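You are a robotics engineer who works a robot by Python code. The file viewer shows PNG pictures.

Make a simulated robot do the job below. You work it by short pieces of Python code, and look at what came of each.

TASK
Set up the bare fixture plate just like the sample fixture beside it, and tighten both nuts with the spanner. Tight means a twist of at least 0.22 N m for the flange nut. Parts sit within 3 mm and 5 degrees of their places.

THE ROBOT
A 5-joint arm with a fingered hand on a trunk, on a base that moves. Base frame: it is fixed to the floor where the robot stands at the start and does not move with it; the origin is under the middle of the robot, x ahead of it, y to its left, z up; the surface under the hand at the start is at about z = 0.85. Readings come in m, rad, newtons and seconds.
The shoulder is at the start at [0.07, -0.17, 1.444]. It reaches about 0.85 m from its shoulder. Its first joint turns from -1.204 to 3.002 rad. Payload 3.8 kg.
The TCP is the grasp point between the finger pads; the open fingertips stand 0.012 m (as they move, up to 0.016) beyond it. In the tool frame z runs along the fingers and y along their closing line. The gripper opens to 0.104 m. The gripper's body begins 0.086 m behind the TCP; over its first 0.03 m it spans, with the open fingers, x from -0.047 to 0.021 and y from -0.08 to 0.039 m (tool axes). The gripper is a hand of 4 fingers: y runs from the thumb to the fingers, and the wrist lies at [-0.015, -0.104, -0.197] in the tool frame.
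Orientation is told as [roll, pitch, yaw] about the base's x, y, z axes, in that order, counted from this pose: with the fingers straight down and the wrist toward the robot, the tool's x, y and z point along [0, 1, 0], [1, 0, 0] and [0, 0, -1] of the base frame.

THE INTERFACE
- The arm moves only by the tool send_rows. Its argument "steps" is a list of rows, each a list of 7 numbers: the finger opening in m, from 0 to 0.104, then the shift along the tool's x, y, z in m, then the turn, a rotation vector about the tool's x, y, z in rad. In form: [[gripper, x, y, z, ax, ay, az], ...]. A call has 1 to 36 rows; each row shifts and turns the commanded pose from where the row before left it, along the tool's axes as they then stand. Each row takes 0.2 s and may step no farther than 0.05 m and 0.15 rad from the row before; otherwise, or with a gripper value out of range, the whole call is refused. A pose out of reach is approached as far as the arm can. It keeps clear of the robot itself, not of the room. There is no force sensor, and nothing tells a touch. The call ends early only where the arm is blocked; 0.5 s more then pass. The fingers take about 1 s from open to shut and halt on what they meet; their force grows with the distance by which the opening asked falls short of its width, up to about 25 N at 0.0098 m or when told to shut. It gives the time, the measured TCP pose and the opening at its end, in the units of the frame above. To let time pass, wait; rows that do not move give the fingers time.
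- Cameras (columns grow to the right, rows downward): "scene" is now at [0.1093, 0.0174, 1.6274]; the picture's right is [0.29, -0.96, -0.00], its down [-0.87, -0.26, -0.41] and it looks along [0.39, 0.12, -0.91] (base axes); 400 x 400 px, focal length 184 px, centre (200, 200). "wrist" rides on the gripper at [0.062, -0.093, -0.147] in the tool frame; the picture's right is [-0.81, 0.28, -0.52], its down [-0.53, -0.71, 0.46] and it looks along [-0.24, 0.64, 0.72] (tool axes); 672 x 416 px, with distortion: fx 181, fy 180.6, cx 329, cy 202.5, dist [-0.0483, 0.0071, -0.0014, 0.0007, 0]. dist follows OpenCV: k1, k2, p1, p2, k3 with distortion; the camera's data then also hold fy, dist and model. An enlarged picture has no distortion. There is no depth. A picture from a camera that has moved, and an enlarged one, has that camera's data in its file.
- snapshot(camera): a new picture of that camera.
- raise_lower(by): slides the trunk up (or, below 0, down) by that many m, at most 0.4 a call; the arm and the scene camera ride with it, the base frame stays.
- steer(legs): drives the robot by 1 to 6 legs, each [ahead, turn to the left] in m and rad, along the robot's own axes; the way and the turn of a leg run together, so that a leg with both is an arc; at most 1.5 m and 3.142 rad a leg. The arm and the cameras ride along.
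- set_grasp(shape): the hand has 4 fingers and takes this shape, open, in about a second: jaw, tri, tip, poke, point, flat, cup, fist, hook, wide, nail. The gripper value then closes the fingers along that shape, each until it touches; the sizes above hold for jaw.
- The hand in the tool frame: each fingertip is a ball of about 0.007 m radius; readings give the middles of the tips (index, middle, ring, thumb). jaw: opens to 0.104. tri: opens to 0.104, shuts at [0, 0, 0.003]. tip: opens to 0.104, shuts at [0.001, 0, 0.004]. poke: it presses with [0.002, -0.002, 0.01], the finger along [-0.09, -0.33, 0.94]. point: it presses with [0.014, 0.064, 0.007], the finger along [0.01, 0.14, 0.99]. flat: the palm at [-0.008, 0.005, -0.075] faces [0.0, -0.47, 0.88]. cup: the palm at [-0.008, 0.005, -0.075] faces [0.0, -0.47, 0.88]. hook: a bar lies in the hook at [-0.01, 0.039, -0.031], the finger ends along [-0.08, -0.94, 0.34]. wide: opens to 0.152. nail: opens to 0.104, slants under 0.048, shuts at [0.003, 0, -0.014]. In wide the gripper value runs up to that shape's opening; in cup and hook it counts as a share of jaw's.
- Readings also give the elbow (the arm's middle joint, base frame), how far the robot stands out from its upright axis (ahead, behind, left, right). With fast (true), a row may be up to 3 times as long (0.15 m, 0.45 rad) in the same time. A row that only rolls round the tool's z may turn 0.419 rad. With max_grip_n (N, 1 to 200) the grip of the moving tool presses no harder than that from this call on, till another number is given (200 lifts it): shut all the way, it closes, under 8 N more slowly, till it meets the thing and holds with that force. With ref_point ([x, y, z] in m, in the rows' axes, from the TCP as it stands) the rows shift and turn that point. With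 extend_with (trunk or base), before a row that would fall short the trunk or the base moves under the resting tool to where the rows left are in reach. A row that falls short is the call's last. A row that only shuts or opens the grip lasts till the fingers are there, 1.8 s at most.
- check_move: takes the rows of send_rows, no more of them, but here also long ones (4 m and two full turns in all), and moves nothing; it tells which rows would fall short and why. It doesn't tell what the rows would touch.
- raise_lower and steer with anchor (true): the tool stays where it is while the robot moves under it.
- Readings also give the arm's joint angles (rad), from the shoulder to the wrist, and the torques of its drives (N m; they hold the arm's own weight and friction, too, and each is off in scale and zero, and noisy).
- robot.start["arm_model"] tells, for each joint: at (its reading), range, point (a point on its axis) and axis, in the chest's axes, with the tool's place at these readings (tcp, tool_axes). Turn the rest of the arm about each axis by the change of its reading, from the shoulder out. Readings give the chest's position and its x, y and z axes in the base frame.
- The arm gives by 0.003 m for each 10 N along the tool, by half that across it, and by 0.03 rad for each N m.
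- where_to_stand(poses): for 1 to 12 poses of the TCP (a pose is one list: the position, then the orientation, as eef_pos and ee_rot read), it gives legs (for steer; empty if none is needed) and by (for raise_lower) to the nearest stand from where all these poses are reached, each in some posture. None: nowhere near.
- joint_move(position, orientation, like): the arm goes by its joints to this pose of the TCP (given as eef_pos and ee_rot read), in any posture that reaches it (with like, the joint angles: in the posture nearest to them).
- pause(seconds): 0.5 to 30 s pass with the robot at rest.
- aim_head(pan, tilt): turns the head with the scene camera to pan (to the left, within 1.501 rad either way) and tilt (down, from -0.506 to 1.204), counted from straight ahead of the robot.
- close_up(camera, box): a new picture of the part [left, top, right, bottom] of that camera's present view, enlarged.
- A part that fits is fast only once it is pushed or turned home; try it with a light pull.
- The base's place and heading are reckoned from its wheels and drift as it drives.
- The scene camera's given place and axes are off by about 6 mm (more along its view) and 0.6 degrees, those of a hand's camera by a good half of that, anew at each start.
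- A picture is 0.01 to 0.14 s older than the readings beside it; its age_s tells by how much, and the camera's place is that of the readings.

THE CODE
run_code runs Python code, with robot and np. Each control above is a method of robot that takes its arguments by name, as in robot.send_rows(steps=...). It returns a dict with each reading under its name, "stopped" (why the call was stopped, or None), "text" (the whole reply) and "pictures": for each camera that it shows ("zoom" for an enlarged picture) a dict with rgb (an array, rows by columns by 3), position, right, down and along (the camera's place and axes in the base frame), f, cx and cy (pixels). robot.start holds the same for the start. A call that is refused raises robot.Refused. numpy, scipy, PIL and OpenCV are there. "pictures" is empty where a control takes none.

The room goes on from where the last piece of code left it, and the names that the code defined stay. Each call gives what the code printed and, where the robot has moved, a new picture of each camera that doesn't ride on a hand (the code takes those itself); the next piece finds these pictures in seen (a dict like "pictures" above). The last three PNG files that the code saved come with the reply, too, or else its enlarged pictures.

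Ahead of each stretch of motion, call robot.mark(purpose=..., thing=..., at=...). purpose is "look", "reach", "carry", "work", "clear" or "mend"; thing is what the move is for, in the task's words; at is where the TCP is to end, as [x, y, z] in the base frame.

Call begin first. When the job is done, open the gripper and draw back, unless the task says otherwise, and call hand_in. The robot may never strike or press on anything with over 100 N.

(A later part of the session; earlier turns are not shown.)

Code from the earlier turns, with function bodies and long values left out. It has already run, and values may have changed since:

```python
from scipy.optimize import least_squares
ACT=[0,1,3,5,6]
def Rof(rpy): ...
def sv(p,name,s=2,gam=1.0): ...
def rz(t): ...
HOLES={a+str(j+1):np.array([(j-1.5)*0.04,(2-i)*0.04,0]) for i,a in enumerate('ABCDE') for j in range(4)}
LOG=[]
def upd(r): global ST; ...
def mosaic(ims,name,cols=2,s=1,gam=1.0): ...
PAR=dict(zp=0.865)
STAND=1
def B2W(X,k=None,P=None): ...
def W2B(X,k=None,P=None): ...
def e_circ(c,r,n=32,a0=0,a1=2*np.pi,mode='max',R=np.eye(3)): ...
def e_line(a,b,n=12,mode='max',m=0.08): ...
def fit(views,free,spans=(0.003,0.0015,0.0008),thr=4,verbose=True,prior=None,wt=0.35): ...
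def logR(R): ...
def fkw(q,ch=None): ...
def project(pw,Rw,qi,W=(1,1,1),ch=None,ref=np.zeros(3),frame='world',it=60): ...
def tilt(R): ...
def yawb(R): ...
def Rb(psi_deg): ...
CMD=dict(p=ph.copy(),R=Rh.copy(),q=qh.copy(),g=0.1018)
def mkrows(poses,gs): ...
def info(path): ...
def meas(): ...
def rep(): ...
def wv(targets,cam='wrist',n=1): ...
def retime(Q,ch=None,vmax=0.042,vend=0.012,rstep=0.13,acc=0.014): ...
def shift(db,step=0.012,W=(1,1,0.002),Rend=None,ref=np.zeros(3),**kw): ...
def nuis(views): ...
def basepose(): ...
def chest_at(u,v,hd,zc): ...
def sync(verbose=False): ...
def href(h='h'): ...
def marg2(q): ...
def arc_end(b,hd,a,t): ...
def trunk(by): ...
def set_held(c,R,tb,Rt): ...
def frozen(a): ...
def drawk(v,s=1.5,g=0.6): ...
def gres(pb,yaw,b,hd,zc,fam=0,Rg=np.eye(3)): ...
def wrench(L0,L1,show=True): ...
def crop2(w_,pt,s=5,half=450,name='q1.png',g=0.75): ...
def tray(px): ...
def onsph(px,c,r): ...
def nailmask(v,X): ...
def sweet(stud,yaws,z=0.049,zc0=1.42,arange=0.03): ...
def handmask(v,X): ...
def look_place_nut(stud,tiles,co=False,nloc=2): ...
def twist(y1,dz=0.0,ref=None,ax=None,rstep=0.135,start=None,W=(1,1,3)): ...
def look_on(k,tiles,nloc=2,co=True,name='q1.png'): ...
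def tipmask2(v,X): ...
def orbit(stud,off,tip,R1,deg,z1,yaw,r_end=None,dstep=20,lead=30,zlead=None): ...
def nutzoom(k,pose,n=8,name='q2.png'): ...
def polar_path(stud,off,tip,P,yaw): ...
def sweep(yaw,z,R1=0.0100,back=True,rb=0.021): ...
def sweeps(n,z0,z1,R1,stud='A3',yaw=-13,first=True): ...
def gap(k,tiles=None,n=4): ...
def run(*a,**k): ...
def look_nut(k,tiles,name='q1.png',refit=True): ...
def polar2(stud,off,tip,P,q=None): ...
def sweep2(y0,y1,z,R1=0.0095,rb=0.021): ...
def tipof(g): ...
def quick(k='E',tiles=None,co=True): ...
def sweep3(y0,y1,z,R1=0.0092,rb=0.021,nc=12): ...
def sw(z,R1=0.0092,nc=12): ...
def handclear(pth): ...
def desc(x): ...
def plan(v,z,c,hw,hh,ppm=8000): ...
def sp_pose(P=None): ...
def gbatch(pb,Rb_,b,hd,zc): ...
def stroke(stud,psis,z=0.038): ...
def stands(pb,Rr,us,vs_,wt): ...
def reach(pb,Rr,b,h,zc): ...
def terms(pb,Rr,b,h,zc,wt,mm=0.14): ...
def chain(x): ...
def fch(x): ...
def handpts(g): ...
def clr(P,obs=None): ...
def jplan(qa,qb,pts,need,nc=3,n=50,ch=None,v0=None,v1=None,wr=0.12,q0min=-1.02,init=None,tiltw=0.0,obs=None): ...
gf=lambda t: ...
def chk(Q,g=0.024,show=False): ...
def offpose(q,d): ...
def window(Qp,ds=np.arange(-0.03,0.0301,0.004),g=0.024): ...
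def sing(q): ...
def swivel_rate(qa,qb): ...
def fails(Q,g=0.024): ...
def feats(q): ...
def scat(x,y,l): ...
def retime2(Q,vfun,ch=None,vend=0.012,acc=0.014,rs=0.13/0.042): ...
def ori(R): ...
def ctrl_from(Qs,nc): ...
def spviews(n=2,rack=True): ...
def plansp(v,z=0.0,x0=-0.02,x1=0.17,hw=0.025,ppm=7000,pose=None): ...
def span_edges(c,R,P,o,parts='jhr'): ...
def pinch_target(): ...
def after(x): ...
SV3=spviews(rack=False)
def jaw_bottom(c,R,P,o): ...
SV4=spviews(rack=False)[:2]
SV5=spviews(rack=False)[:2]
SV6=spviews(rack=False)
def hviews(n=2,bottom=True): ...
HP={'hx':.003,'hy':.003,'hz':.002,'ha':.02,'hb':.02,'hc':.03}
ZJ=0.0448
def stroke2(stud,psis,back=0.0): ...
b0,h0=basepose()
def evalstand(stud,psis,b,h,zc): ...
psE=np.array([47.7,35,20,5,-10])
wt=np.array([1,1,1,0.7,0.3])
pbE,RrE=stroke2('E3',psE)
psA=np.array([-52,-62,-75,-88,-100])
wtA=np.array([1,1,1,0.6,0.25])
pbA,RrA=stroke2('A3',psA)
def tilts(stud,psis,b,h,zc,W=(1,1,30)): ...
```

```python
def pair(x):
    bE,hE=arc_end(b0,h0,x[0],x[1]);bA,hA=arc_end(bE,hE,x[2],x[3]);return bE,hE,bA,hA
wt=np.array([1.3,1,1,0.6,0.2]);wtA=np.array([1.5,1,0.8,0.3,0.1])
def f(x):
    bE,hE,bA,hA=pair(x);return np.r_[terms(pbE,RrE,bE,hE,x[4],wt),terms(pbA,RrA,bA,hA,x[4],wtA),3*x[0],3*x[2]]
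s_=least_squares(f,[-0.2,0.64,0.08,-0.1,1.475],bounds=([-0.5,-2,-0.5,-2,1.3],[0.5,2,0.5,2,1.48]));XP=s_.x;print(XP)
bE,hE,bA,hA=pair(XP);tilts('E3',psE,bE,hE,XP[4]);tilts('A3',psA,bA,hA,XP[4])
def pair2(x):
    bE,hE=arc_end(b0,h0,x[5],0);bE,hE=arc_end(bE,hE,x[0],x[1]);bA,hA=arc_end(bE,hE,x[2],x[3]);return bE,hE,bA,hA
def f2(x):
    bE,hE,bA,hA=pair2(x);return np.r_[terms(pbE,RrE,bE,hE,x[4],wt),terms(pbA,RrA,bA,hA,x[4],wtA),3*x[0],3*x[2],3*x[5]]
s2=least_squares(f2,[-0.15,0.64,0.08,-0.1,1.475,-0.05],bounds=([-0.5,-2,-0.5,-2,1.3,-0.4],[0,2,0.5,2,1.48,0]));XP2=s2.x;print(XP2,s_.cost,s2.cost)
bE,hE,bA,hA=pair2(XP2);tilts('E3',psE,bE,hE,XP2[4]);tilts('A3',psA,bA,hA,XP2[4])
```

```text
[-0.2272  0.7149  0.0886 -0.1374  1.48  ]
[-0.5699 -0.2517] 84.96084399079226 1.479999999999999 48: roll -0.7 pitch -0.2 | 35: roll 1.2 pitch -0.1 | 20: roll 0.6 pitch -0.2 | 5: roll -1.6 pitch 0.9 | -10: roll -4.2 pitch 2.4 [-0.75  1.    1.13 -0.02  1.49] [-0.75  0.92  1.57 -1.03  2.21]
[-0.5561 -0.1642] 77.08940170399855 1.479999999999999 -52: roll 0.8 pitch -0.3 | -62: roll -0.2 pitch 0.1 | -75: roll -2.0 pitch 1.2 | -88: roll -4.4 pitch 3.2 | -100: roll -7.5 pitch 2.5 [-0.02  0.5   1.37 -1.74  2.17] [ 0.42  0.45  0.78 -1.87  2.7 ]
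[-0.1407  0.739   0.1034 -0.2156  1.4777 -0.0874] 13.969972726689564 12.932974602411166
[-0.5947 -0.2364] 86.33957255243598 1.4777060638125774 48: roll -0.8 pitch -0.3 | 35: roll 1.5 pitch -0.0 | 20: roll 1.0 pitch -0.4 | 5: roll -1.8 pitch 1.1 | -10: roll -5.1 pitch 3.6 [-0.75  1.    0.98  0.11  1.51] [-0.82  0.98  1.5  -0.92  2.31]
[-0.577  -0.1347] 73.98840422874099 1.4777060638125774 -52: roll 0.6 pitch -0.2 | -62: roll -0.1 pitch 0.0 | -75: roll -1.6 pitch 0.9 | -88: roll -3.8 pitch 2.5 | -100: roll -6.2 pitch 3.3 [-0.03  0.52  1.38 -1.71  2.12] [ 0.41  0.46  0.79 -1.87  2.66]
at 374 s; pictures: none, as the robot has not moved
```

```python
pE0=stroke2('E3',[47.7])[0][0]
robot.mark(purpose='carry',thing='spanner to the second flange nut',at=B2W(pE0).tolist())
r=trunk(0.187);print(ST['fingertips'])
HV=hviews(bottom=False);old=np.array([PAR[k] for k in HP])
fit(HV,HP,(0.0015,0.0008,0.0004,0.0003),thr=2.5);print(href()*1e3,np.degrees([PAR['ha'],PAR['hb'],PAR['hc']]))
mosaic([drawk(v,1.1,0.8) for v in HV],'a.png',2)
```

```text
t 377.0 bench mm [ 176.7 -494.7  158.3] err mm [ 0.8 -0.1 -1.1] rot err [-0.  5.  4.] yaw 3.5 tilt 0.4 open 0.0 chest z 1.4764 tq [-1.57, 10.47, -3.51, -0.27, 0.03]
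[[0.0053, 0.0031, -0.0151], [-0.0077, -0.0027, -0.0577], [-0.0248, -0.0047, -0.0647], [0.0019, -0.0061, -0.017]]
views [(10, 0.38)]
hx=72.65(1.28)  hy=-2.62(2.52)  hz=-8.17(1.69)  ha=-20.24(12.45)  hb=-10.54(16.80)  hc=1560.34(17.14)
[72.6547 -2.6158 -8.1672] [-1.1596 -0.6041 89.4007]
at 377 s; pictures: scene, a.png
```

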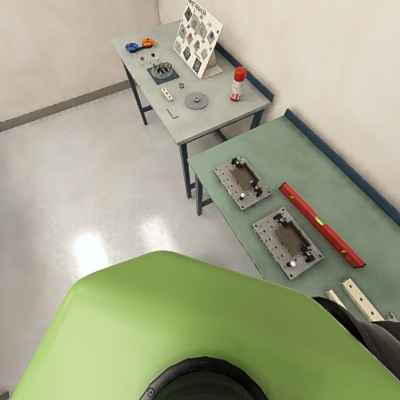

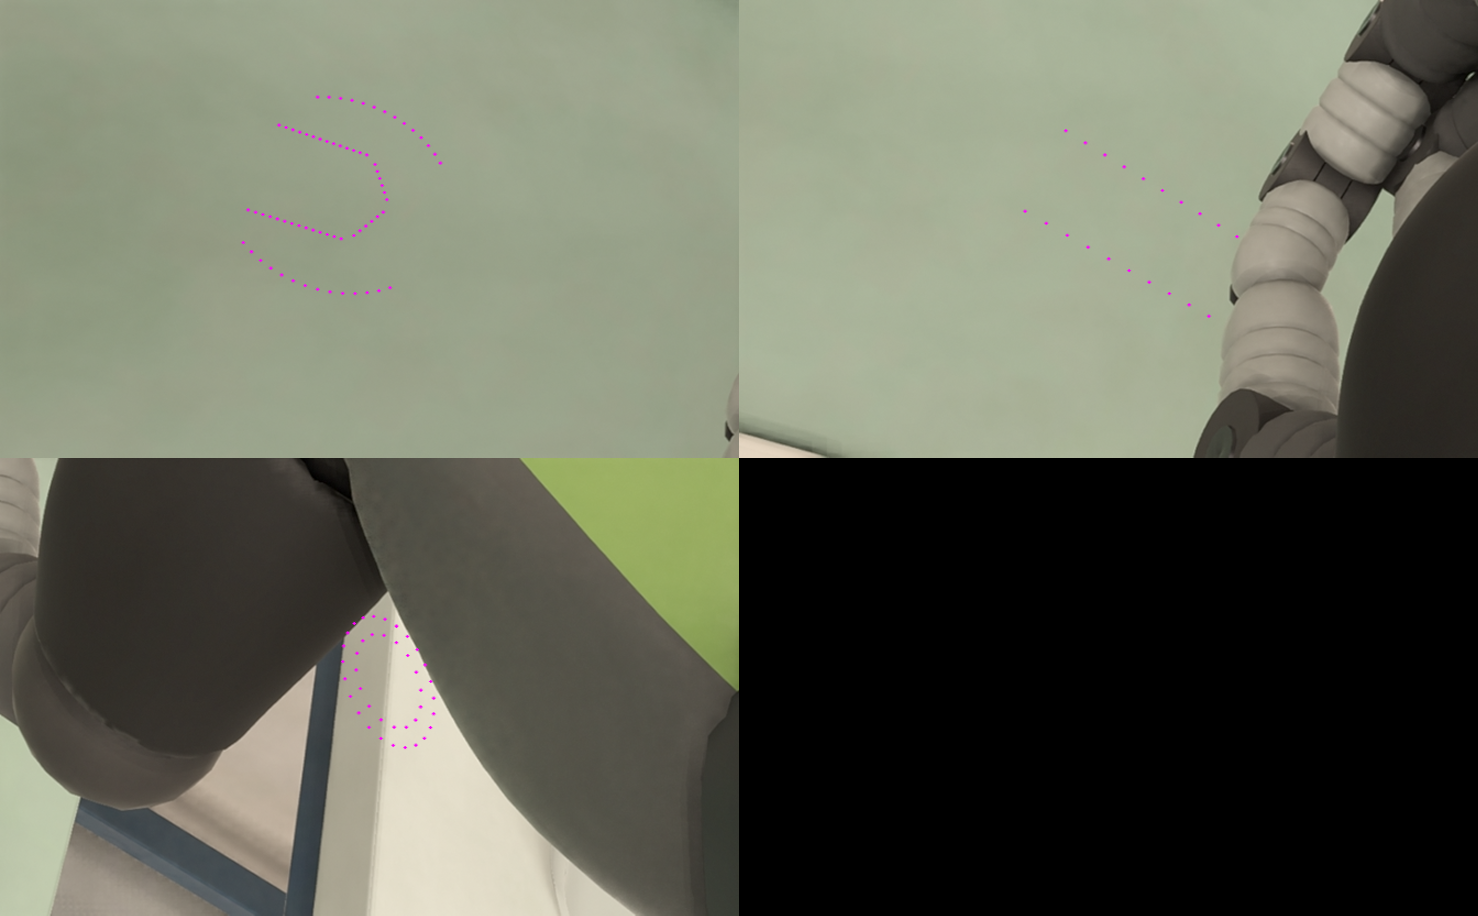

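```python
for k,x_ in zip(HP,old): PAR[k]=x_
b=robot.snapshot(camera='wrist')['pictures']['wrist'];sv(b,'b.png',1.6,0.8)
SV7=spviews(rack=False)
mosaic([drawk(v,1.1,0.8) for v in SV7],'a.png',2)
```

```text
at 377 s; pictures: b.png, a.png
```

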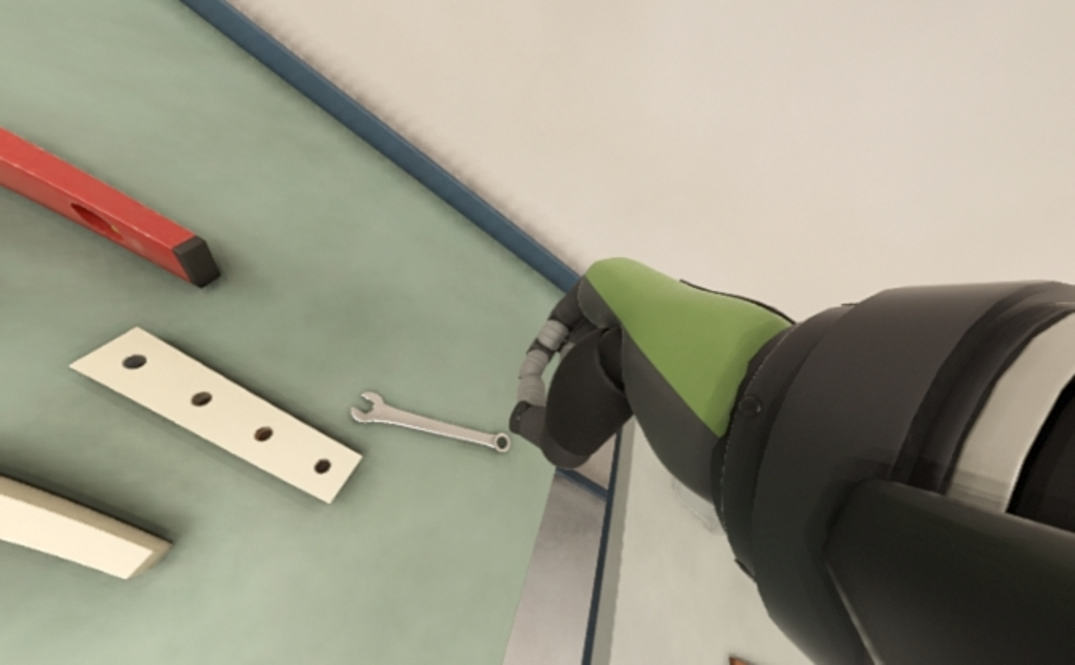

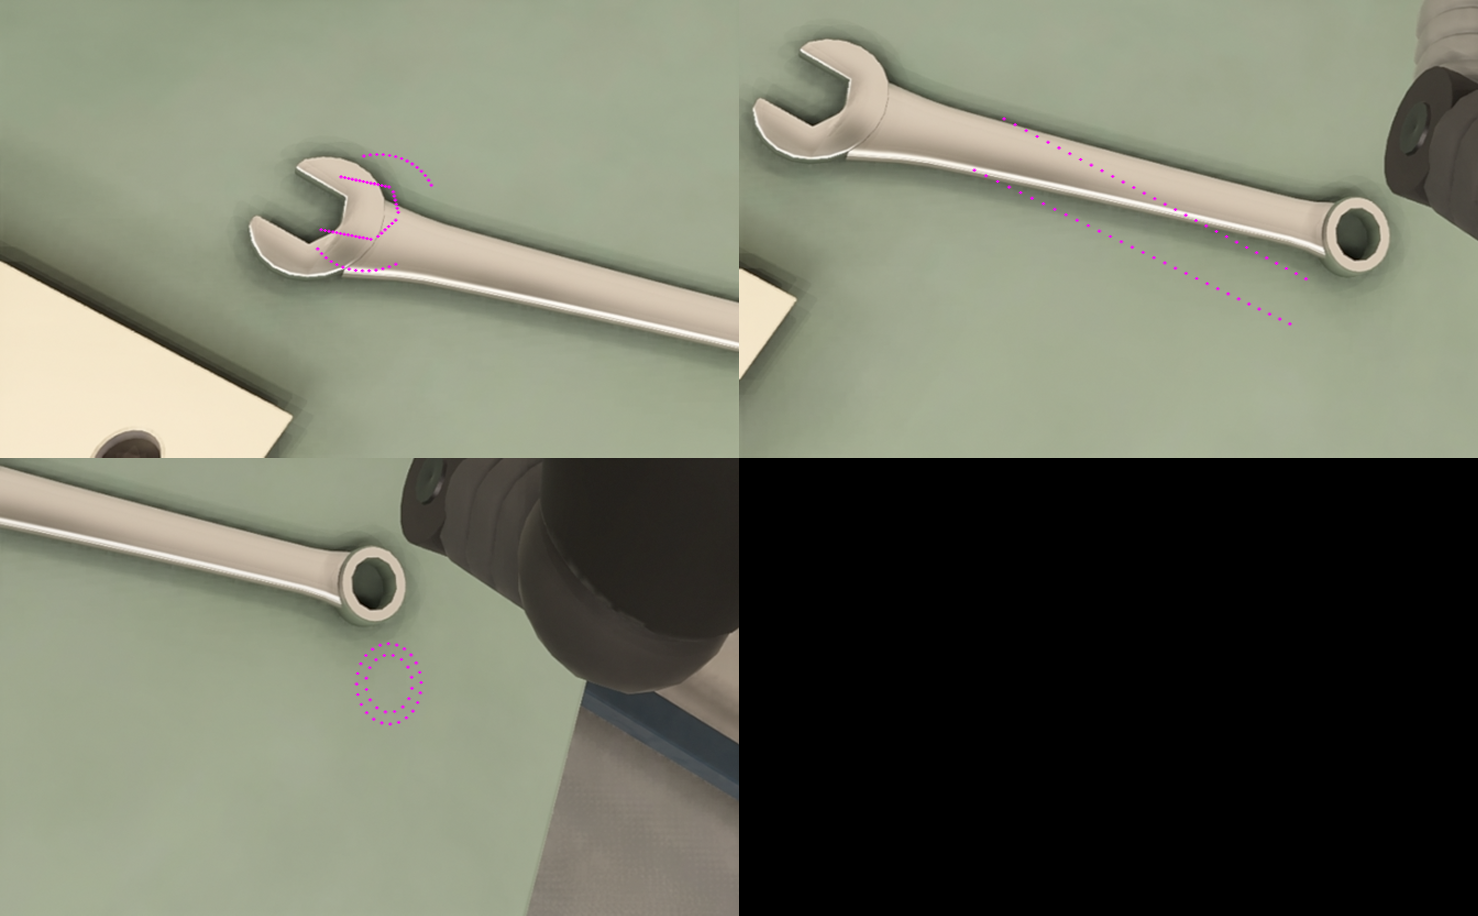

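```python
tb,Rt=W2B(meas()[0]),rz(-PAR[f'sa{STAND}'])@meas()[1]
v=wv([(tb+Rt@[0.003,0,-0.012],0.012,[])],n=4)[0]
ims=[crop2(v,tb+Rt@[0.003,0,-0.012],2.5,330,None,0.7)]
for vv in (SV3[1],SV4[1],SV5[1],SV6[1]):
    t_,R_=vv.toolb();ob=vv.objs;vv.objs=[];ims.append(crop2(vv,t_+R_@[0.003,0,-0.012],3.2,330,None,0.7));vv.objs=ob
t_,R_=HV[1].toolb()
mosaic(ims,'a.png',3)
```

```text
at 377 s; pictures: a.png
```

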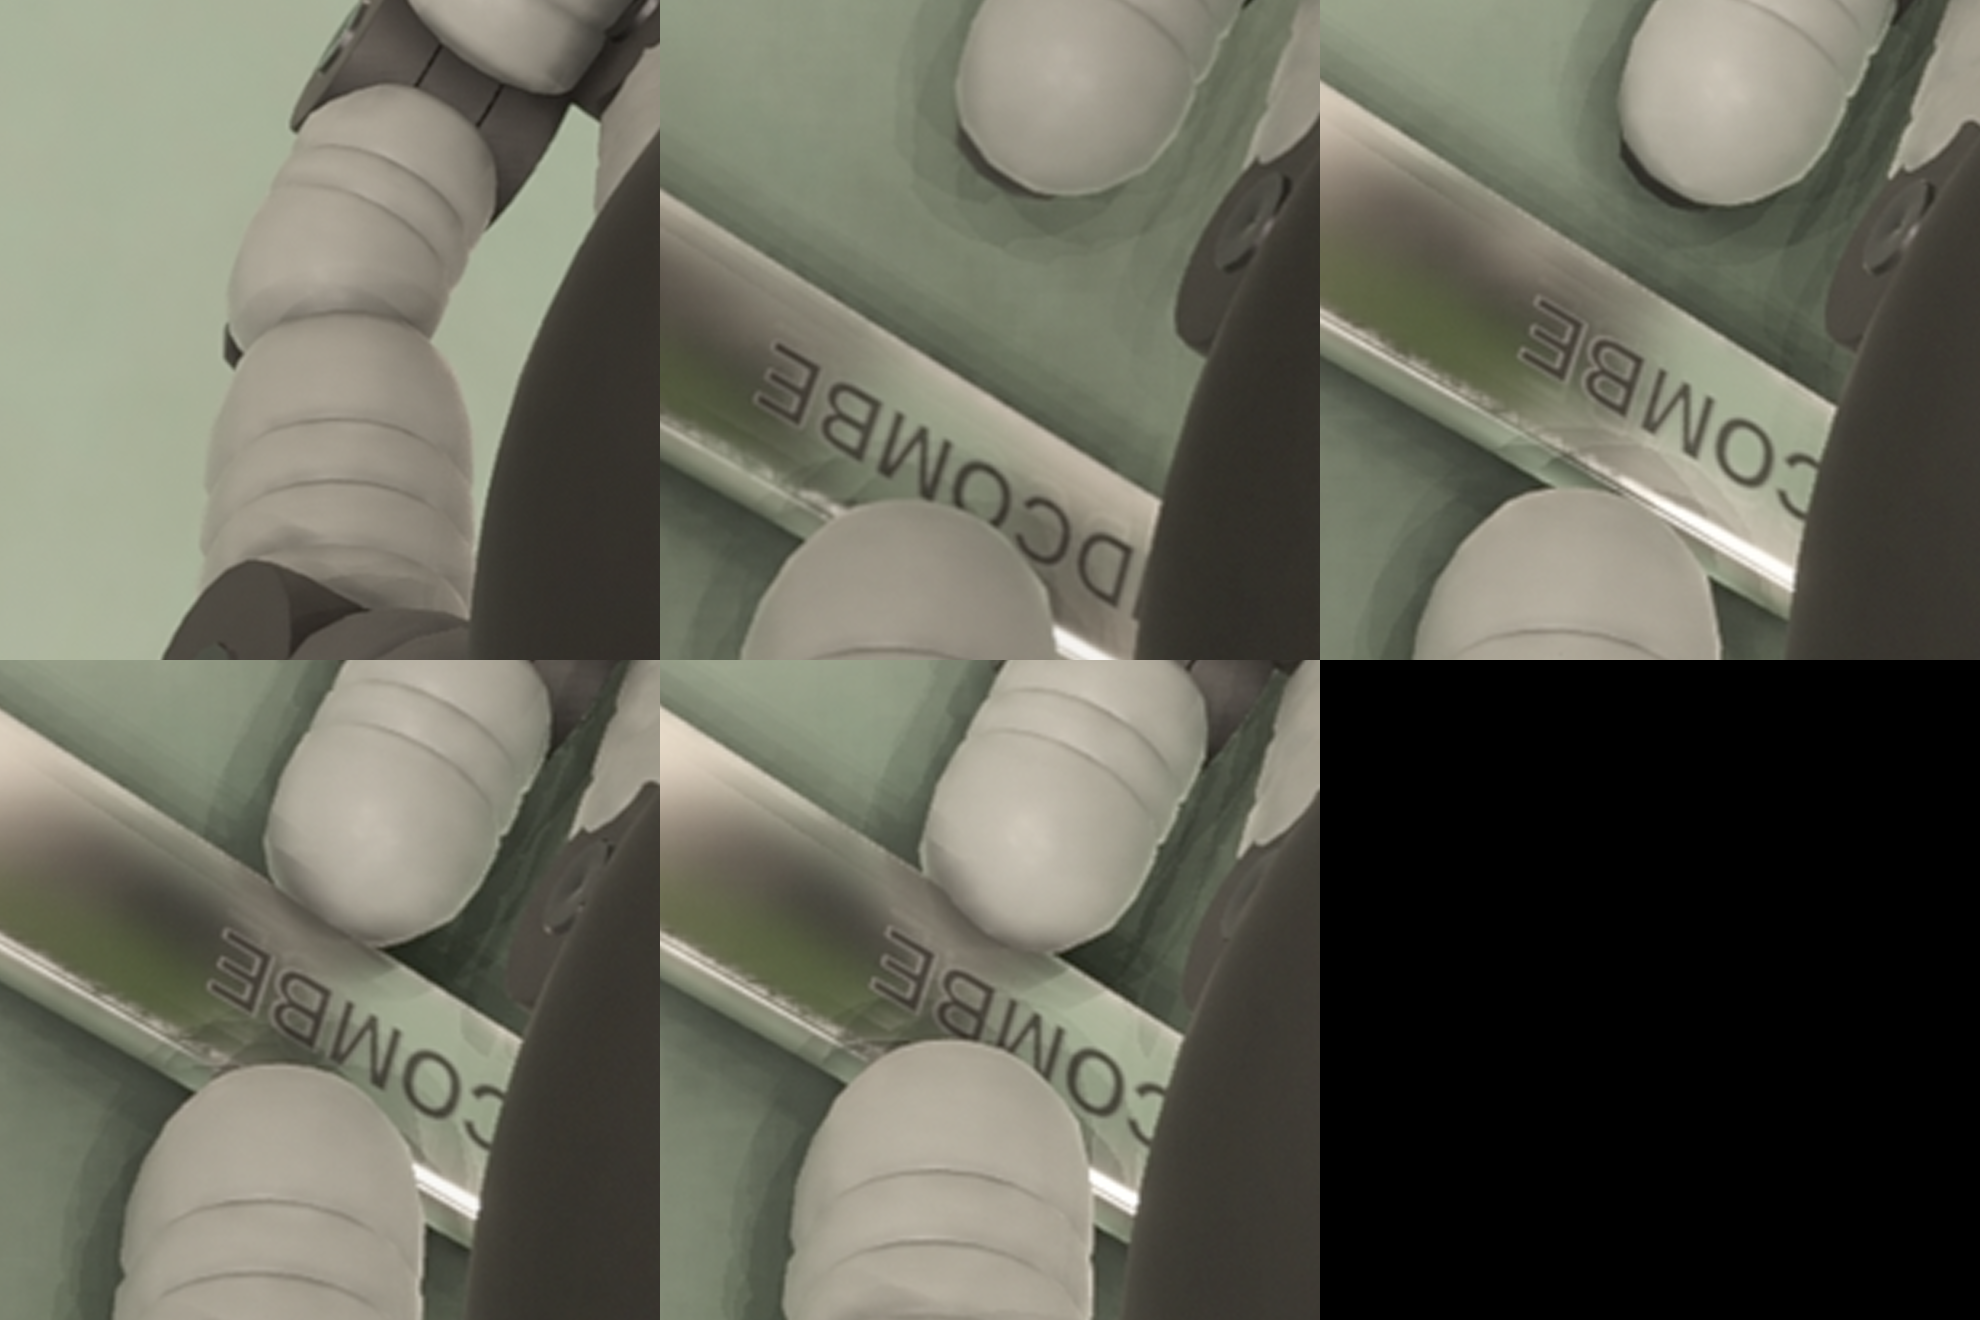

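```python
for k in ('jA','jo','jo2','jCy'): PAR[k]=-PAR[k]
def span_edges(c,R,P,o,parts='jhr'):
    T=lambda *a:c+R@np.array(a);oc=frozen(R.T@(o-c));E=[];W_,A,Z=P['jW'],P['jA'],P['jT'];Rj=R@rz(A);J=lambda *a:c+Rj@np.array(a);sg=np.sign(PAR['jA']);oj=rz(-0.25*sg)@oc
    if 'j' in parts:
        D=P['jD'];x1=D-W_*np.tan(np.pi/6)
        for s in(1,-1):
            E.append(e_line(J(-P['jTip'],s*W_,Z),J(x1,s*W_,Z),14,'near' if s*oj[1]<W_ else 'max',0.06))
            E.append(e_line(J(x1,s*W_,Z),J(D,0,Z),6,'near',0.15))
        for a0,a1 in((0.75,2.2),(-2.2,-0.75)): E.append(e_circ(T(P['jC'],P['jCy'],Z),P['jR'],14,a0+0.15*sg,a1+0.15*sg,'near',R))
    if 'h' in parts:
        for s in(1,-1): E.append(e_line(T(0.032,P['jo']+s*P['jh'],0),T(0.128,P['jo2']+s*P['jh2'],0),30,'near',0.0))
    if 'r' in parts:
        E.append(e_circ(T(P['jL'],0,P['jt']),P['jr'],24,mode='near',R=R));E.append(e_circ(T(P['jL'],0,P['jt']),0.0073,16,mode='max',R=R))
    return E
def hit(v,px,z,s=1.1,off=(0,0)):
    q=v.pb();u=(np.array(px,float)-off)/s;d=q['along']+(u[0]-q['cx'])/q['f']*q['right']+(u[1]-q['cy'])/q['f']*q['down'];return q['position']+d*(z-q['position'][2])/d[2]
j_=hit(SV7[0],(313,207),-0.015);r_=hit(SV7[2],(374,584),-0.0115,off=(0,458));print(j_,r_,np.linalg.norm(r_-j_))
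PAR.update(ju=j_[0],jv=j_[1],ja=float(np.arctan2(*(r_-j_)[1::-1])))
SV7=spviews(rack=False)
fit(SV7,{'ju':.003,'jv':.003,'ja':.02,'jz':.001},(0.002,0.001,0.0005,0.0003),thr=2.5)
mosaic([drawk(v,1.1,0.8) for v in SV7],'a.png',2);print(pinch_target())
seenS={}
for L in LOG:
    if L.get('shape') in('tri','tip','jaw'):
        key=(L['shape'],round(L['opening'],2))
        if key not in seenS: seenS[key]=1;print(L['time'],L['shape'],L['opening'],(np.array(L['fingertips'])*1e3).round(1).tolist())
```

```text
[ 0.163  -0.4134 -0.015 ] [ 0.2003 -0.5598 -0.0115] 0.1511111665556355
views [(68, 1.45), (44, 0.9), (40, 0.29)]
ju=162.88(0.06)  jv=-414.05(0.07)  ja=-1316.55(0.45)  jz=-18.79(0.20)
(array([ 0.1795, -0.4831, -0.018 ]), np.float64(15.542376822993901))
2.4 jaw 0.1037 [[6.3, 58.8, 3.1], [-10.8, 59.0, 3.8], [-27.9, 58.8, -0.4], [-0.2, -59.0, 1.6]]
3.3 tri 0.1018 [[9.5, 57.7, 3.1], [-9.7, 59.6, 4.2], [-24.8, -7.2, -50.1], [-0.2, -59.0, 1.6]]
8.4 tri 0.0458 [[8.9, 28.3, 4.1], [-8.5, 29.3, 4.1], [-24.5, -6.6, -56.3], [-0.4, -29.8, 3.3]]
9.5 tri 0.0443 [[8.3, 29.4, 4.2], [-8.5, 29.3, 4.1], [-25.5, -6.5, -55.4], [0.6, -31.2, 2.7]]
11.4 tri 0.014 [[9.0, 13.1, 3.6], [-9.5, 11.1, 4.5], [-25.2, -6.9, -59.3], [-0.8, -16.0, 3.5]]
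37.4 tri 0.0252 [[8.7, 15.4, 3.5], [-8.6, 13.7, 3.7], [-25.4, -7.7, -54.9], [0.1, -25.0, 3.3]]
55.6 tri 0.0151 [[9.2, 10.8, 2.8], [-8.9, 11.1, 4.0], [-25.2, -4.0, -66.0], [0.2, -17.3, 2.4]]
66.0 tri 0.0001 [[9.4, 17.4, 3.8], [-7.7, 4.0, 4.9], [-25.1, -8.4, -55.9], [0.6, -3.3, 2.9]]
at 377 s; pictures: a.png
```

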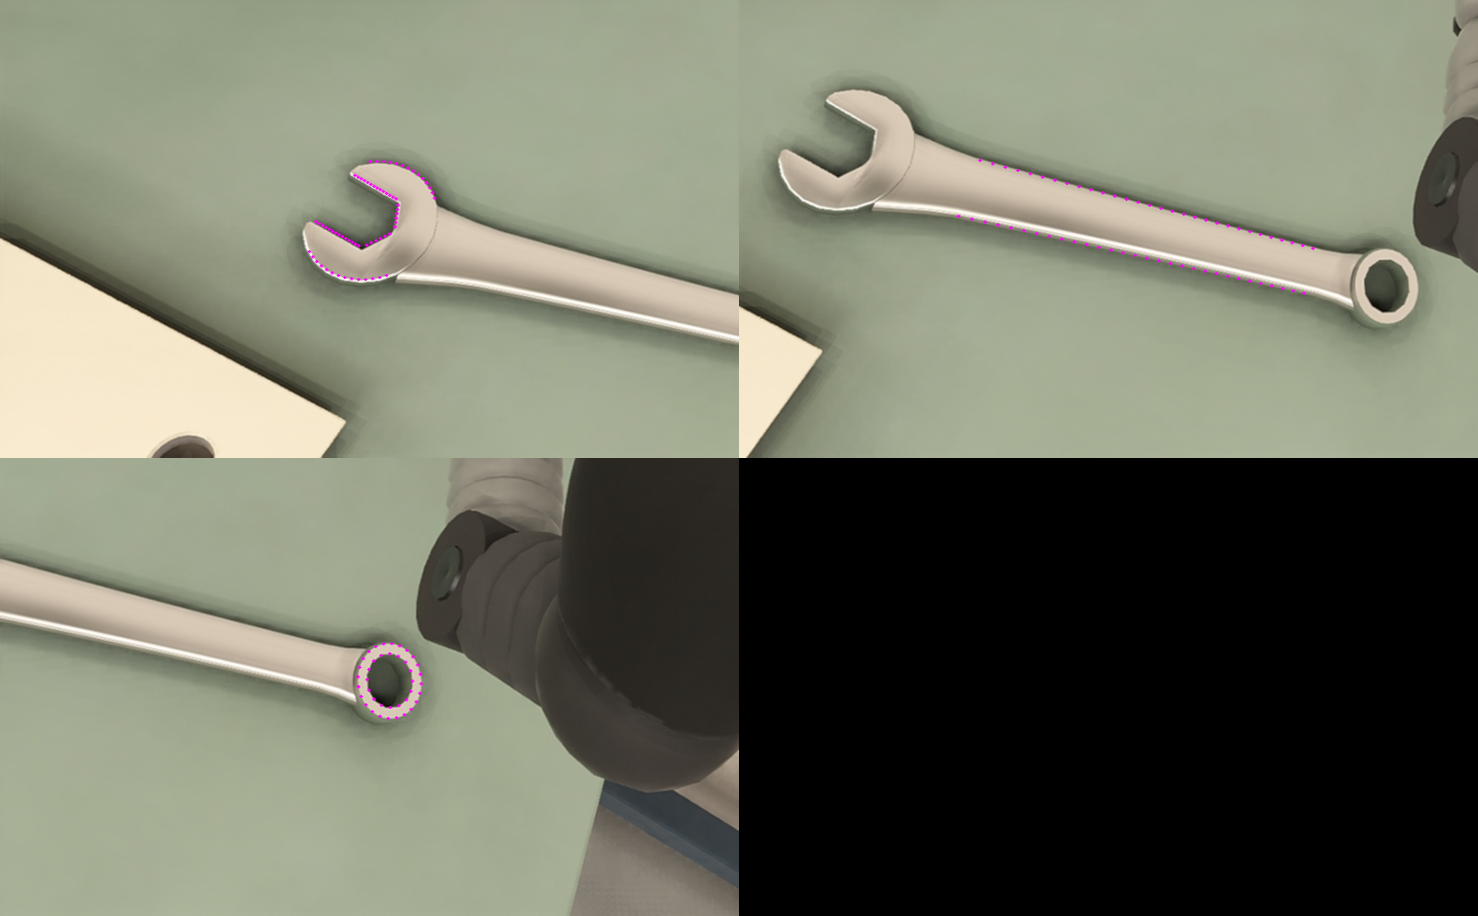

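```python
for i,L in enumerate(LOG):
    if L.get('shape')=='tri' and L['eef_pos'][2]-PAR['zp']<0.012:
        print(i,L['time'],'z %.1f'%((L['eef_pos'][2]-PAR['zp'])*1e3),'tilt %.1f'%tilt(Rof(L['ee_rot'])),L['opening'],(np.array(L['fingertips'])[[0,1,3]]*1e3).round(1).tolist(),[L['joint torques'][i] for i in ACT])
print([ (i,L['time'],L['shape']) for i,L in enumerate(LOG) if i and L.get('shape')!=LOG[i-1].get('shape')])
```

```text
30 63.9 z 7.4 tilt 9.9 0.0296 [[9.1, 22.6, 3.0], [-9.1, 22.4, 4.1], [-0.3, -23.0, 2.3]] [14.07, 3.76, 4.43, 0.73, 0.05]
31 66.0 z 8.3 tilt 10.0 0.0001 [[9.4, 17.4, 3.8], [-7.7, 4.0, 4.9], [0.6, -3.3, 2.9]] [13.08, 4.09, 4.26, 0.42, 0.06]
32 67.2 z 6.9 tilt 10.0 0.04 [[9.0, 27.1, 3.4], [-8.9, 27.5, 3.8], [0.1, -29.1, 2.7]] [13.54, 4.05, 4.55, 0.61, 0.06]
36 73.2 z 9.0 tilt 12.8 0.0404 [[9.0, 27.1, 3.4], [-8.9, 27.5, 3.8], [0.1, -29.1, 2.7]] [10.66, 8.63, 4.06, 0.57, 0.05]
37 76.5 z 8.5 tilt 12.7 0.0015 [[6.0, 6.4, 4.8], [-9.3, 6.4, 2.6], [0.0, -7.1, 1.7]] [11.64, 8.48, 4.55, 0.64, 0.04]
39 80.6 z 10.1 tilt 13.2 0.0001 [[8.0, 4.3, 4.3], [-9.4, 5.8, 3.1], [-0.7, -8.3, 2.0]] [6.68, 8.14, 5.37, 0.56, 0.11]
40 81.1 z 8.4 tilt 13.6 0.0001 [[8.0, 4.3, 4.3], [-9.4, 5.8, 3.1], [-0.7, -8.3, 2.0]] [2.88, 6.41, 3.01, 0.04, 0.01]
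41 83.1 z 5.8 tilt 13.4 0.0406 [[8.7, 27.7, 3.6], [-9.6, 26.6, 4.0], [-0.1, -28.1, 1.8]] [5.78, 8.38, 4.38, 0.38, 0.09]
46 95.3 z 4.5 tilt 33.3 0.0252 [[8.6, 18.6, 3.8], [-8.4, 20.3, 4.2], [0.3, -20.5, 2.2]] [14.74, -0.47, 4.41, -0.05, 0.03]
47 97.7 z 5.9 tilt 33.2 0.0042 [[7.4, 7.1, 3.4], [-9.3, 5.7, 1.9], [2.5, -7.8, 1.9]] [14.26, 1.2, 4.82, -0.2, 0.05]
86 163.2 z -6.6 tilt 0.6 0.0226 [[9.8, 18.6, 3.5], [-8.5, 18.7, 3.9], [-0.6, -16.5, 1.9]] [0.38, 5.66, 1.31, 0.27, 0.04]
87 163.9 z -6.1 tilt 0.7 0.0252 [[9.8, 18.6, 3.5], [-8.5, 18.7, 3.9], [0.5, -20.3, 2.3]] [2.27, 8.73, 2.91, 0.31, 0.11]
88 165.2 z -4.5 tilt 0.7 0.0047 [[8.7, 5.7, 4.2], [-7.7, 9.9, 4.2], [0.2, -12.9, 3.4]] [1.9, 10.19, 2.14, -0.09, 0.09]
89 166.3 z 6.8 tilt 1.8 0.0 [[8.0, 3.6, 4.3], [-8.9, 5.5, 3.8], [-0.7, -7.8, 3.1]] [2.76, 10.76, 3.5, 0.0, 0.1]
[(1, 3.3, 'tri'), (91, 168.3, 'nail')]
at 377 s; pictures: none, as the robot has not moved
```

```python
last=None
for i,L in enumerate(LOG):
    if L.get('shape')=='nail' and L['opening']<0.03:
        ft=(np.array(L['fingertips'])[[0,3]]*1e3).round(1);key=(round(L['opening'],3),)
        if key!=last: print(i,L['time'],'z %.1f'%((L['eef_pos'][2]-PAR['zp'])*1e3),L['opening'],ft.tolist(),'d %.1f'%(ft[0,1]-ft[1,1]))
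        last=key
```

```text
92 170.5 z 11.0 0.027 [[1.7, 20.7, -13.5], [1.9, -22.2, -14.8]] d 42.9
93 172.1 z -24.1 0.0244 [[3.3, 18.7, -14.5], [2.1, -20.3, -15.0]] d 39.0
94 172.7 z -24.6 0.0245 [[1.3, 18.9, -14.2], [2.1, -20.3, -15.0]] d 39.2
95 173.6 z -23.6 0.0125 [[2.5, 13.0, -12.3], [2.1, -15.0, -13.9]] d 28.0
96 174.9 z -9.6 0.0109 [[2.5, 12.3, -12.7], [3.1, -14.7, -14.7]] d 27.0
125 257.2 z 57.6 0.0238 [[2.6, 19.0, -14.1], [1.5, -19.8, -15.0]] d 38.8
130 262.7 z -25.1 0.0156 [[2.6, 13.1, -13.8], [2.1, -16.1, -13.9]] d 29.2
131 264.0 z -9.6 0.0111 [[2.8, 12.0, -13.6], [3.2, -14.9, -15.0]] d 26.9
136 271.3 z 39.1 0.012 [[2.9, 13.0, -13.6], [1.8, -14.3, -15.3]] d 27.3
163 369.1 z 80.1 0.0228 [[2.5, 18.8, -13.2], [2.2, -20.2, -15.0]] d 39.0
167 373.6 z -25.2 0.0137 [[3.0, 12.4, -14.2], [1.8, -14.2, -15.0]] d 26.6
168 374.3 z -25.0 0.0104 [[2.7, 11.5, -15.0], [1.4, -13.6, -16.1]] d 25.1
169 377.0 z 158.3 0.0 [[5.3, 3.1, -15.1], [1.9, -6.1, -17.0]] d 9.2
at 377 s; pictures: none, as the robot has not moved
```

```python
fit(SV7,{'ju':.003,'jv':.003,'ja':.02,'jz':.0005},(0.0005,0.0003),thr=2.5,prior={'jz':-0.0175})
pt,ps=pinch_target();print(pt,ps)
b0,h0=basepose();pS=np.r_[(pt-Rof([0,0,np.radians(ps)])@[0.0024,-0.0007,0])[:2],-0.0258]
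for dh in (0,-2,-4,-6,2,4):
    out=[]
    zs=np.arange(1.22,1.42,0.002);G=[gres(pS,ps,b0,h0+dh,z) for z in zs]
    for z,a,b in zip(zs,G[:-1],G[1:]):
        if a[2] and b[2] and a[1]*b[1]<=0: out.append((round(z,3),a[0].round(2)))
    print(dh,out,'min|g|',min([(round(abs(np.degrees(a[1])),1),round(z,3),a[0].round(2).tolist()) for z,a in zip(zs,G) if a[2]] or [0]))
```

```text
views [(68, 1.57), (44, 0.87), (40, 0.28)]
ju=162.82(0.06)  jv=-413.99(0.06)  ja=-1316.66(0.45)  jz=-18.56(0.19)
[ 0.1794 -0.483  -0.0177] 15.53610268675466
0 [(np.float64(1.274), array([-0.92,  1.32,  0.69,  0.58,  1.72]))] min|g| (np.float64(0.5), np.float64(1.274), [-0.92, 1.32, 0.69, 0.58, 1.72])
-2 [(np.float64(1.268), array([-0.94,  1.37,  0.75,  0.55,  1.74]))] min|g| (np.float64(0.5), np.float64(1.27), [-0.91, 1.36, 0.74, 0.55, 1.72])
-4 [(np.float64(1.262), array([-0.94,  1.41,  0.79,  0.52,  1.76]))] min|g| (np.float64(0.7), np.float64(1.262), [-0.94, 1.41, 0.79, 0.52, 1.76])
-6 [(np.float64(1.254), array([-0.97,  1.47,  0.84,  0.5 ,  1.79]))] min|g| (np.float64(0.5), np.float64(1.256), [-0.92, 1.44, 0.83, 0.5, 1.76])
2 [(np.float64(1.278), array([-0.92,  1.28,  0.64,  0.61,  1.71]))] min|g| (np.float64(0.4), np.float64(1.28), [-0.89, 1.28, 0.63, 0.62, 1.7])
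4 [(np.float64(1.282), array([-0.89,  1.24,  0.57,  0.65,  1.7 ]))] min|g| (np.float64(0.3), np.float64(1.282), [-0.89, 1.24, 0.57, 0.65, 1.7])
at 377 s; pictures: none, as the robot has not moved
```

```python
ZS=1.275;chS=chest_at(b0[0],b0[1],h0,ZS);qi=gres(pS,ps,b0,h0,ZS)[0]
qS2=project(B2W(pS+[0,0,0.006]),Rb(ps),qi,(1,1,1),chS);print(qS2,tilt(fkw(qS2,chS)[1]),yawb(fkw(qS2,chS)[1]))
Q=np.linspace(CMD['q'],qS2,40);pth=retime(Q,vmax=0.014,rstep=0.06);info(pth);print(fails([o[2] for o in pth]))
robot.mark(purpose='mend',thing='spanner',at=B2W(pS).tolist())
r=run(pth,g=0.024,max_grip_n=5)
SV8=spviews(rack=False)
for v in SV8: v.keep=handmask
fit(SV8[:2],{'ju':.003,'jv':.003,'ja':.02},(0.002,0.001,0.0005,0.0003),thr=2.5)
tb,Rt=SV8[0].toolb();pt,ps=pinch_target();print(tb,pt,ps,Rof([0,0,np.radians(ps)]).T@(pt-tb),ST['fingertips'])
mosaic([drawk(v,1.1,0.8) for v in SV8],'a.png',2)
```

```text
[-0.92    1.3307  0.6748  0.6137  1.7328] 0.8929046447451087 15.928515193476125
rows 5 margin 0.21 maxtilt 0.9 end [ 0.1808 -0.4852  0.1815] yaw 15.9 tilt 0.9 q [-0.92  1.33  0.67  0.61  1.73]
([], '')
t 379.3 bench mm [ 179.2 -483.4  182.1] err mm [-1.6  1.8  0.5] rot err [-0.  3. -0.] yaw 15.9 tilt 1.1 open 0.024 chest z 1.4765 tq [-1.96, 11.79, -3.31, -0.13, 0.09]
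views [(68, 1.91), (60, 2.64)]
ju=162.24(0.03)  jv=-414.69(0.06)  ja=-1310.22(0.55)
[ 0.1789 -0.4842  0.1817] [ 0.1792 -0.4836 -0.0177] 15.904905455865674 [0.0005 0.0005 0.1994] [[0.0022, 0.0188, -0.0134], [-0.0091, -0.0047, -0.0468], [-0.0249, -0.0066, -0.0552], [0.0032, -0.0199, -0.0148]]
at 379 s; pictures: scene, a.png
```

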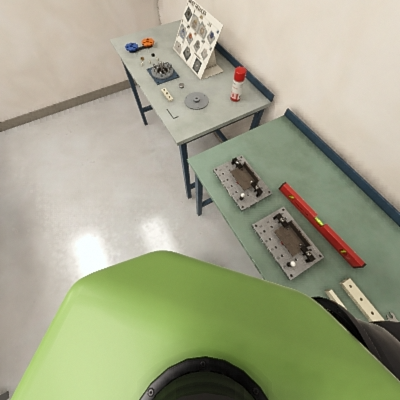

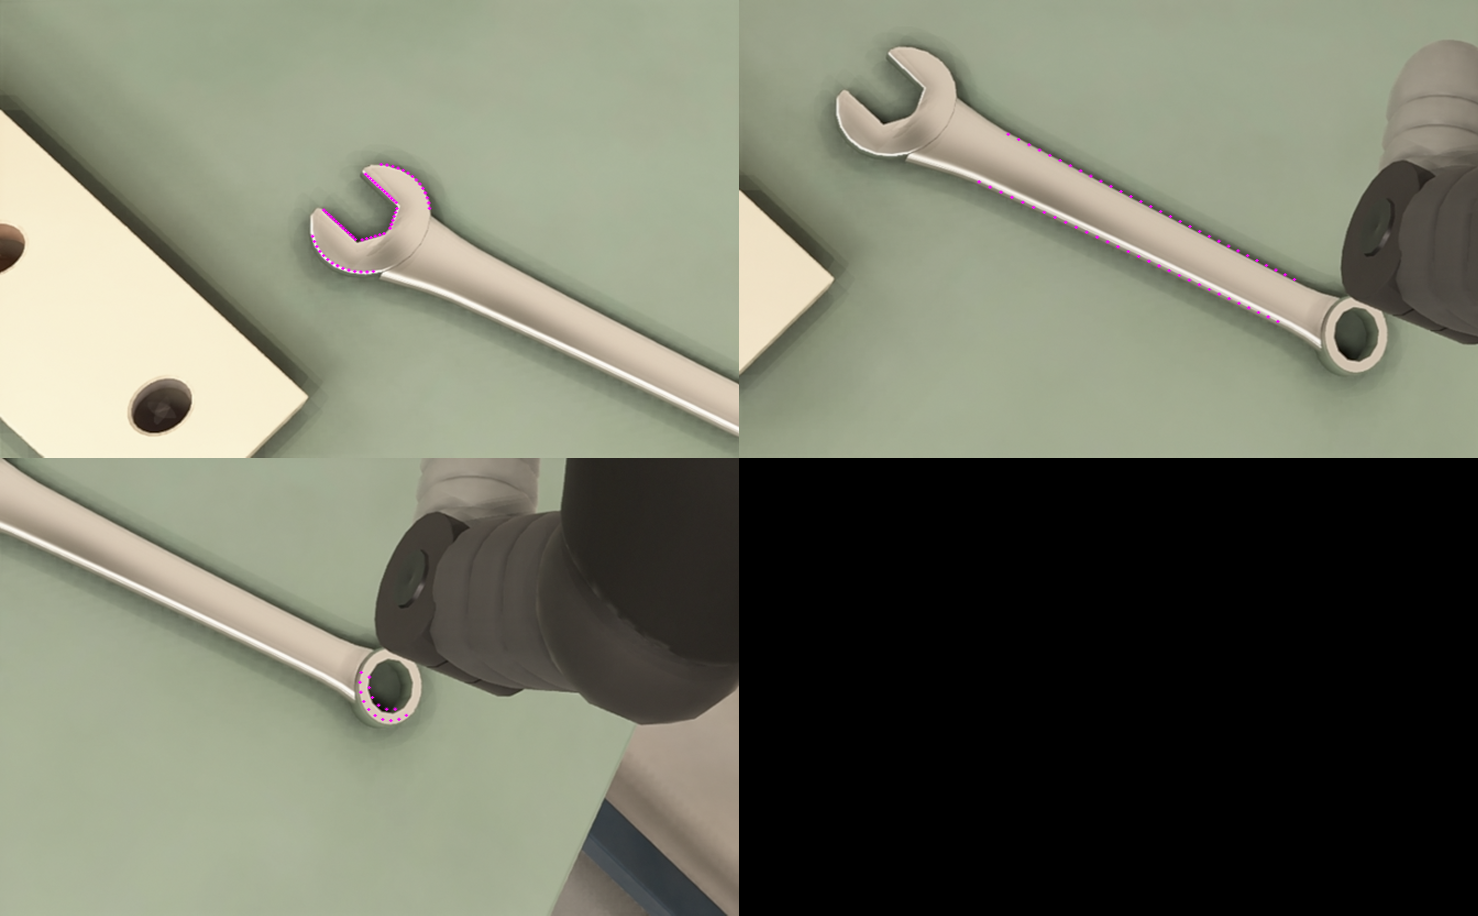

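```python
r=trunk(-0.2005)
SV9=spviews(rack=False)
for v in SV9: v.keep=handmask
SV9[2].keep=None
VV=SV7+SV8[:2]+SV9[:2];nu=nuis(VV);base={'ju':.003,'jv':.003,'jz':.001,'ja':.02}
fit(VV,{**base,**nu},(0.0015,0.0008,0.0005),prior={**{k:0 for k in nu},'jz':-0.0175},thr=2.5)
shape={'jo':.001,'jo2':.0005,'jh':.0003,'jh2':.0003,'jC':.0005,'jCy':.0005,'jR':.0001,'jW':.0001,'jA':.02,'jD':.0005}
fit(VV,{**base,**shape,**nu},(0.0006,0.0004,0.0003),prior={**{k:0 for k in nu},'jz':-0.0175},thr=2.5)
tb,Rt=SV9[0].toolb();pt,ps=pinch_target();print(tb,pt,ps,Rof([0,0,np.radians(ps)]).T@(pt-tb),ST['fingertips'])
mosaic([drawk(v,1.1,0.8) for v in SV9+SV7[:1]],'a.png',2)
```

```text
t 382.2 bench mm [ 179.4 -484.   -17.7] err mm [ 0.2 -0.1  0.2] rot err [-1.  4. -2.] yaw 15.8 tilt 1.0 open 0.024 chest z 1.2767 tq [-1.16, 10.98, -3.21, -0.15, 0.02]
views [(68, 0.67), (34, 1.71), (40, 0.61), (68, 0.75), (60, 3.94), (68, 0.26), (21, 1.85)]
ju=162.00(0.52)  jv=-414.94(0.52)  jz=-17.92(0.49)  ja=-1312.44(1.05)
views [(68, 0.3), (60, 0.68), (40, 0.25), (68, 0.43), (60, 0.56), (68, 0.53), (21, 0.6)]
ju=162.08(0.54)  jv=-414.61(0.57)  jz=-17.93(0.61)  ja=-1313.10(1.18)  jo=-1.34(0.08)  jo2=0.23(0.08)  jh=7.09(0.04)  jh2=5.81(0.05)  jC=1.61(0.26)  jCy=-0.43(0.08)  jR=14.79(0.04)  jW=6.75(0.03)  jA=-259.04(6.00)  jD=7.84(0.26)
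[ 0.179  -0.4846 -0.0177] [ 0.1795 -0.4834 -0.0171] 15.697906114376536 [ 0.0009  0.0008 -0.0006] [[0.0022, 0.0188, -0.0134], [-0.0091, -0.0047, -0.0468], [-0.0249, -0.0066, -0.0552], [0.0032, -0.0199, -0.0148]]
at 382 s; pictures: scene, a.png
```

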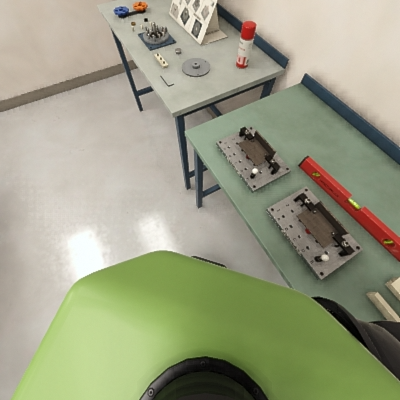

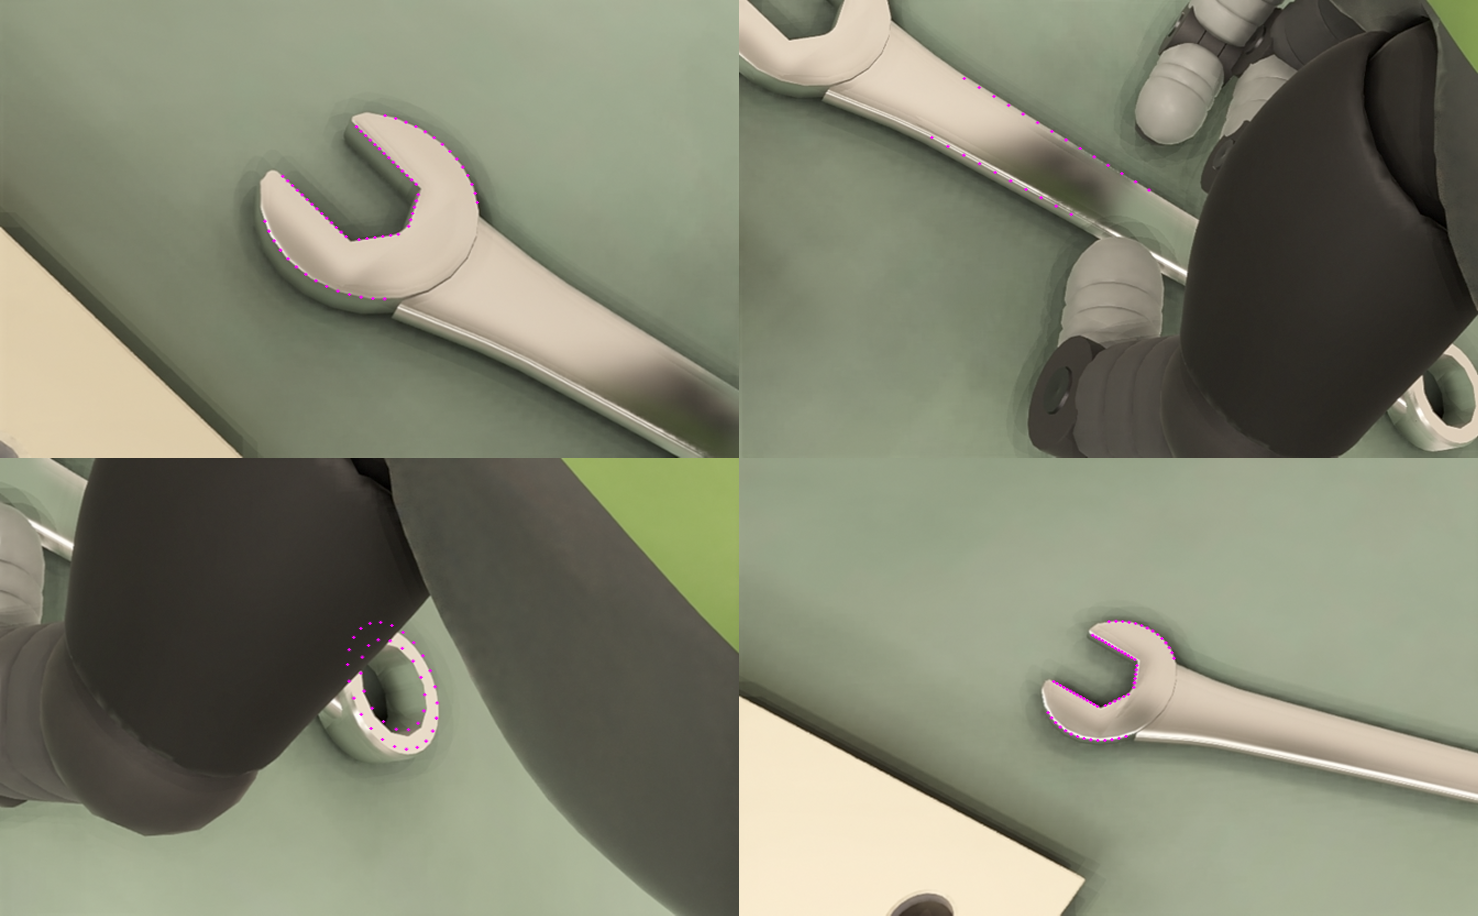

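```python
PAR.update(jo=-0.0017,jo2=0.0,jh=0.0072,jh2=0.0061)
d=Rof([0,0,np.radians(ps)])@[-0.0012,0.0008,0];d[2]=-0.0105
pth=shift(d,W=(1,1,1),Rend=Rb(15.5),step=0.005);info(pth);print(np.degrees(logR(Rb(yawb(pth[-1][1])).T@pth[-1][1])),fails([o[2] for o in pth]))
L0=dict(ST)
rows=mkrows([o[:2] for o in pth],[0.024]*len(pth))+[[0.024,0,0,0,0,0,0],[0,0,0,0,0,0,0]]
r=upd(robot.send_rows(steps=rows,max_grip_n=5));CMD['g']=0.0;sync();rep();print(r['stopped'],ST['fingertips']);wrench(L0,dict(ST))
tb,Rt=W2B(meas()[0]),rz(-PAR[f'sa{STAND}'])@meas()[1];c,R=sp_pose();set_held(c,R,tb,Rt)
HV=hviews(bottom=False);HV[1].objs=HV[1].objs
fit([HV[0],HV[2]],HP,(0.0015,0.0008,0.0004,0.0003),thr=2.5);print(href()*1e3,np.degrees([PAR['ha'],PAR['hb'],PAR['hc']]));HV0=HV
mosaic([drawk(v,1.1,0.8) for v in HV],'a.png',2)
```

```text
rows 3 margin 0.24 maxtilt 1.3 end [ 0.1802 -0.4849 -0.0284] yaw 15.0 tilt 1.3 q [-0.89  1.31  0.7   0.55  1.7 ]
[-0.8344 -0.9568  0.    ] ([], '')
t 383.7 bench mm [ 182.2 -485.   -25.8] err mm [ 2.1 -0.2  2.5] rot err [-1. -0. -0.] yaw 15.0 tilt 1.3 open 0.0169 chest z 1.2772 tq [-2.16, 8.09, -1.99, 0.01, -0.09]
None [[0.003, 0.013, -0.0153], [-0.0095, -0.0046, -0.0485], [-0.0249, -0.0066, -0.0552], [0.0021, -0.0149, -0.0166]]
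tcp [1.2 0.1 6.9] [ 0.09  0.28  0.02  0.03 -0.05]
index [ 1.  -0.2  6.6] [ 0.08  0.04 -0.01  0.   -0.01]
middle [0.6 0.2 7.2] [ 0.08  0.22  0.01  0.03 -0.08]
thumb [1.4 0.1 6.9] [ 0.07  0.36  0.06  0.04 -0.05]
ringk [-0.1 -0.   6. ] [-0.35 -0.54  0.08 -0.02 -0.16]
pip [ 0.8 -0.1  6.7] [ 0.12  0.06 -0.03 -0.01 -0.03]
palm [-2.3  0.4  6.8] [-1.08 -1.23  0.08  0.05 -0.18]
thenar [ 2.1 -0.1  6.6] [-0.07  0.43  0.09  0.04 -0.05]
cam [ 3.2 -3.   2.9] [-0.79 -1.23 -0.05 -0.02  0.05]
held [73.0216 -1.2009 -9.2261] [ 0.924  -0.3409 90.1795]
views [(68, 0.62), (34, 0.4)]
hx=72.92(0.05)  hy=0.31(0.32)  hz=-9.02(0.48)  ha=20.24(6.28)  hb=-10.29(3.00)  hc=1569.84(2.13)
[72.9218  0.3093 -9.0241] [ 1.1595 -0.5894 89.945 ]
at 384 s; pictures: scene, a.png
```

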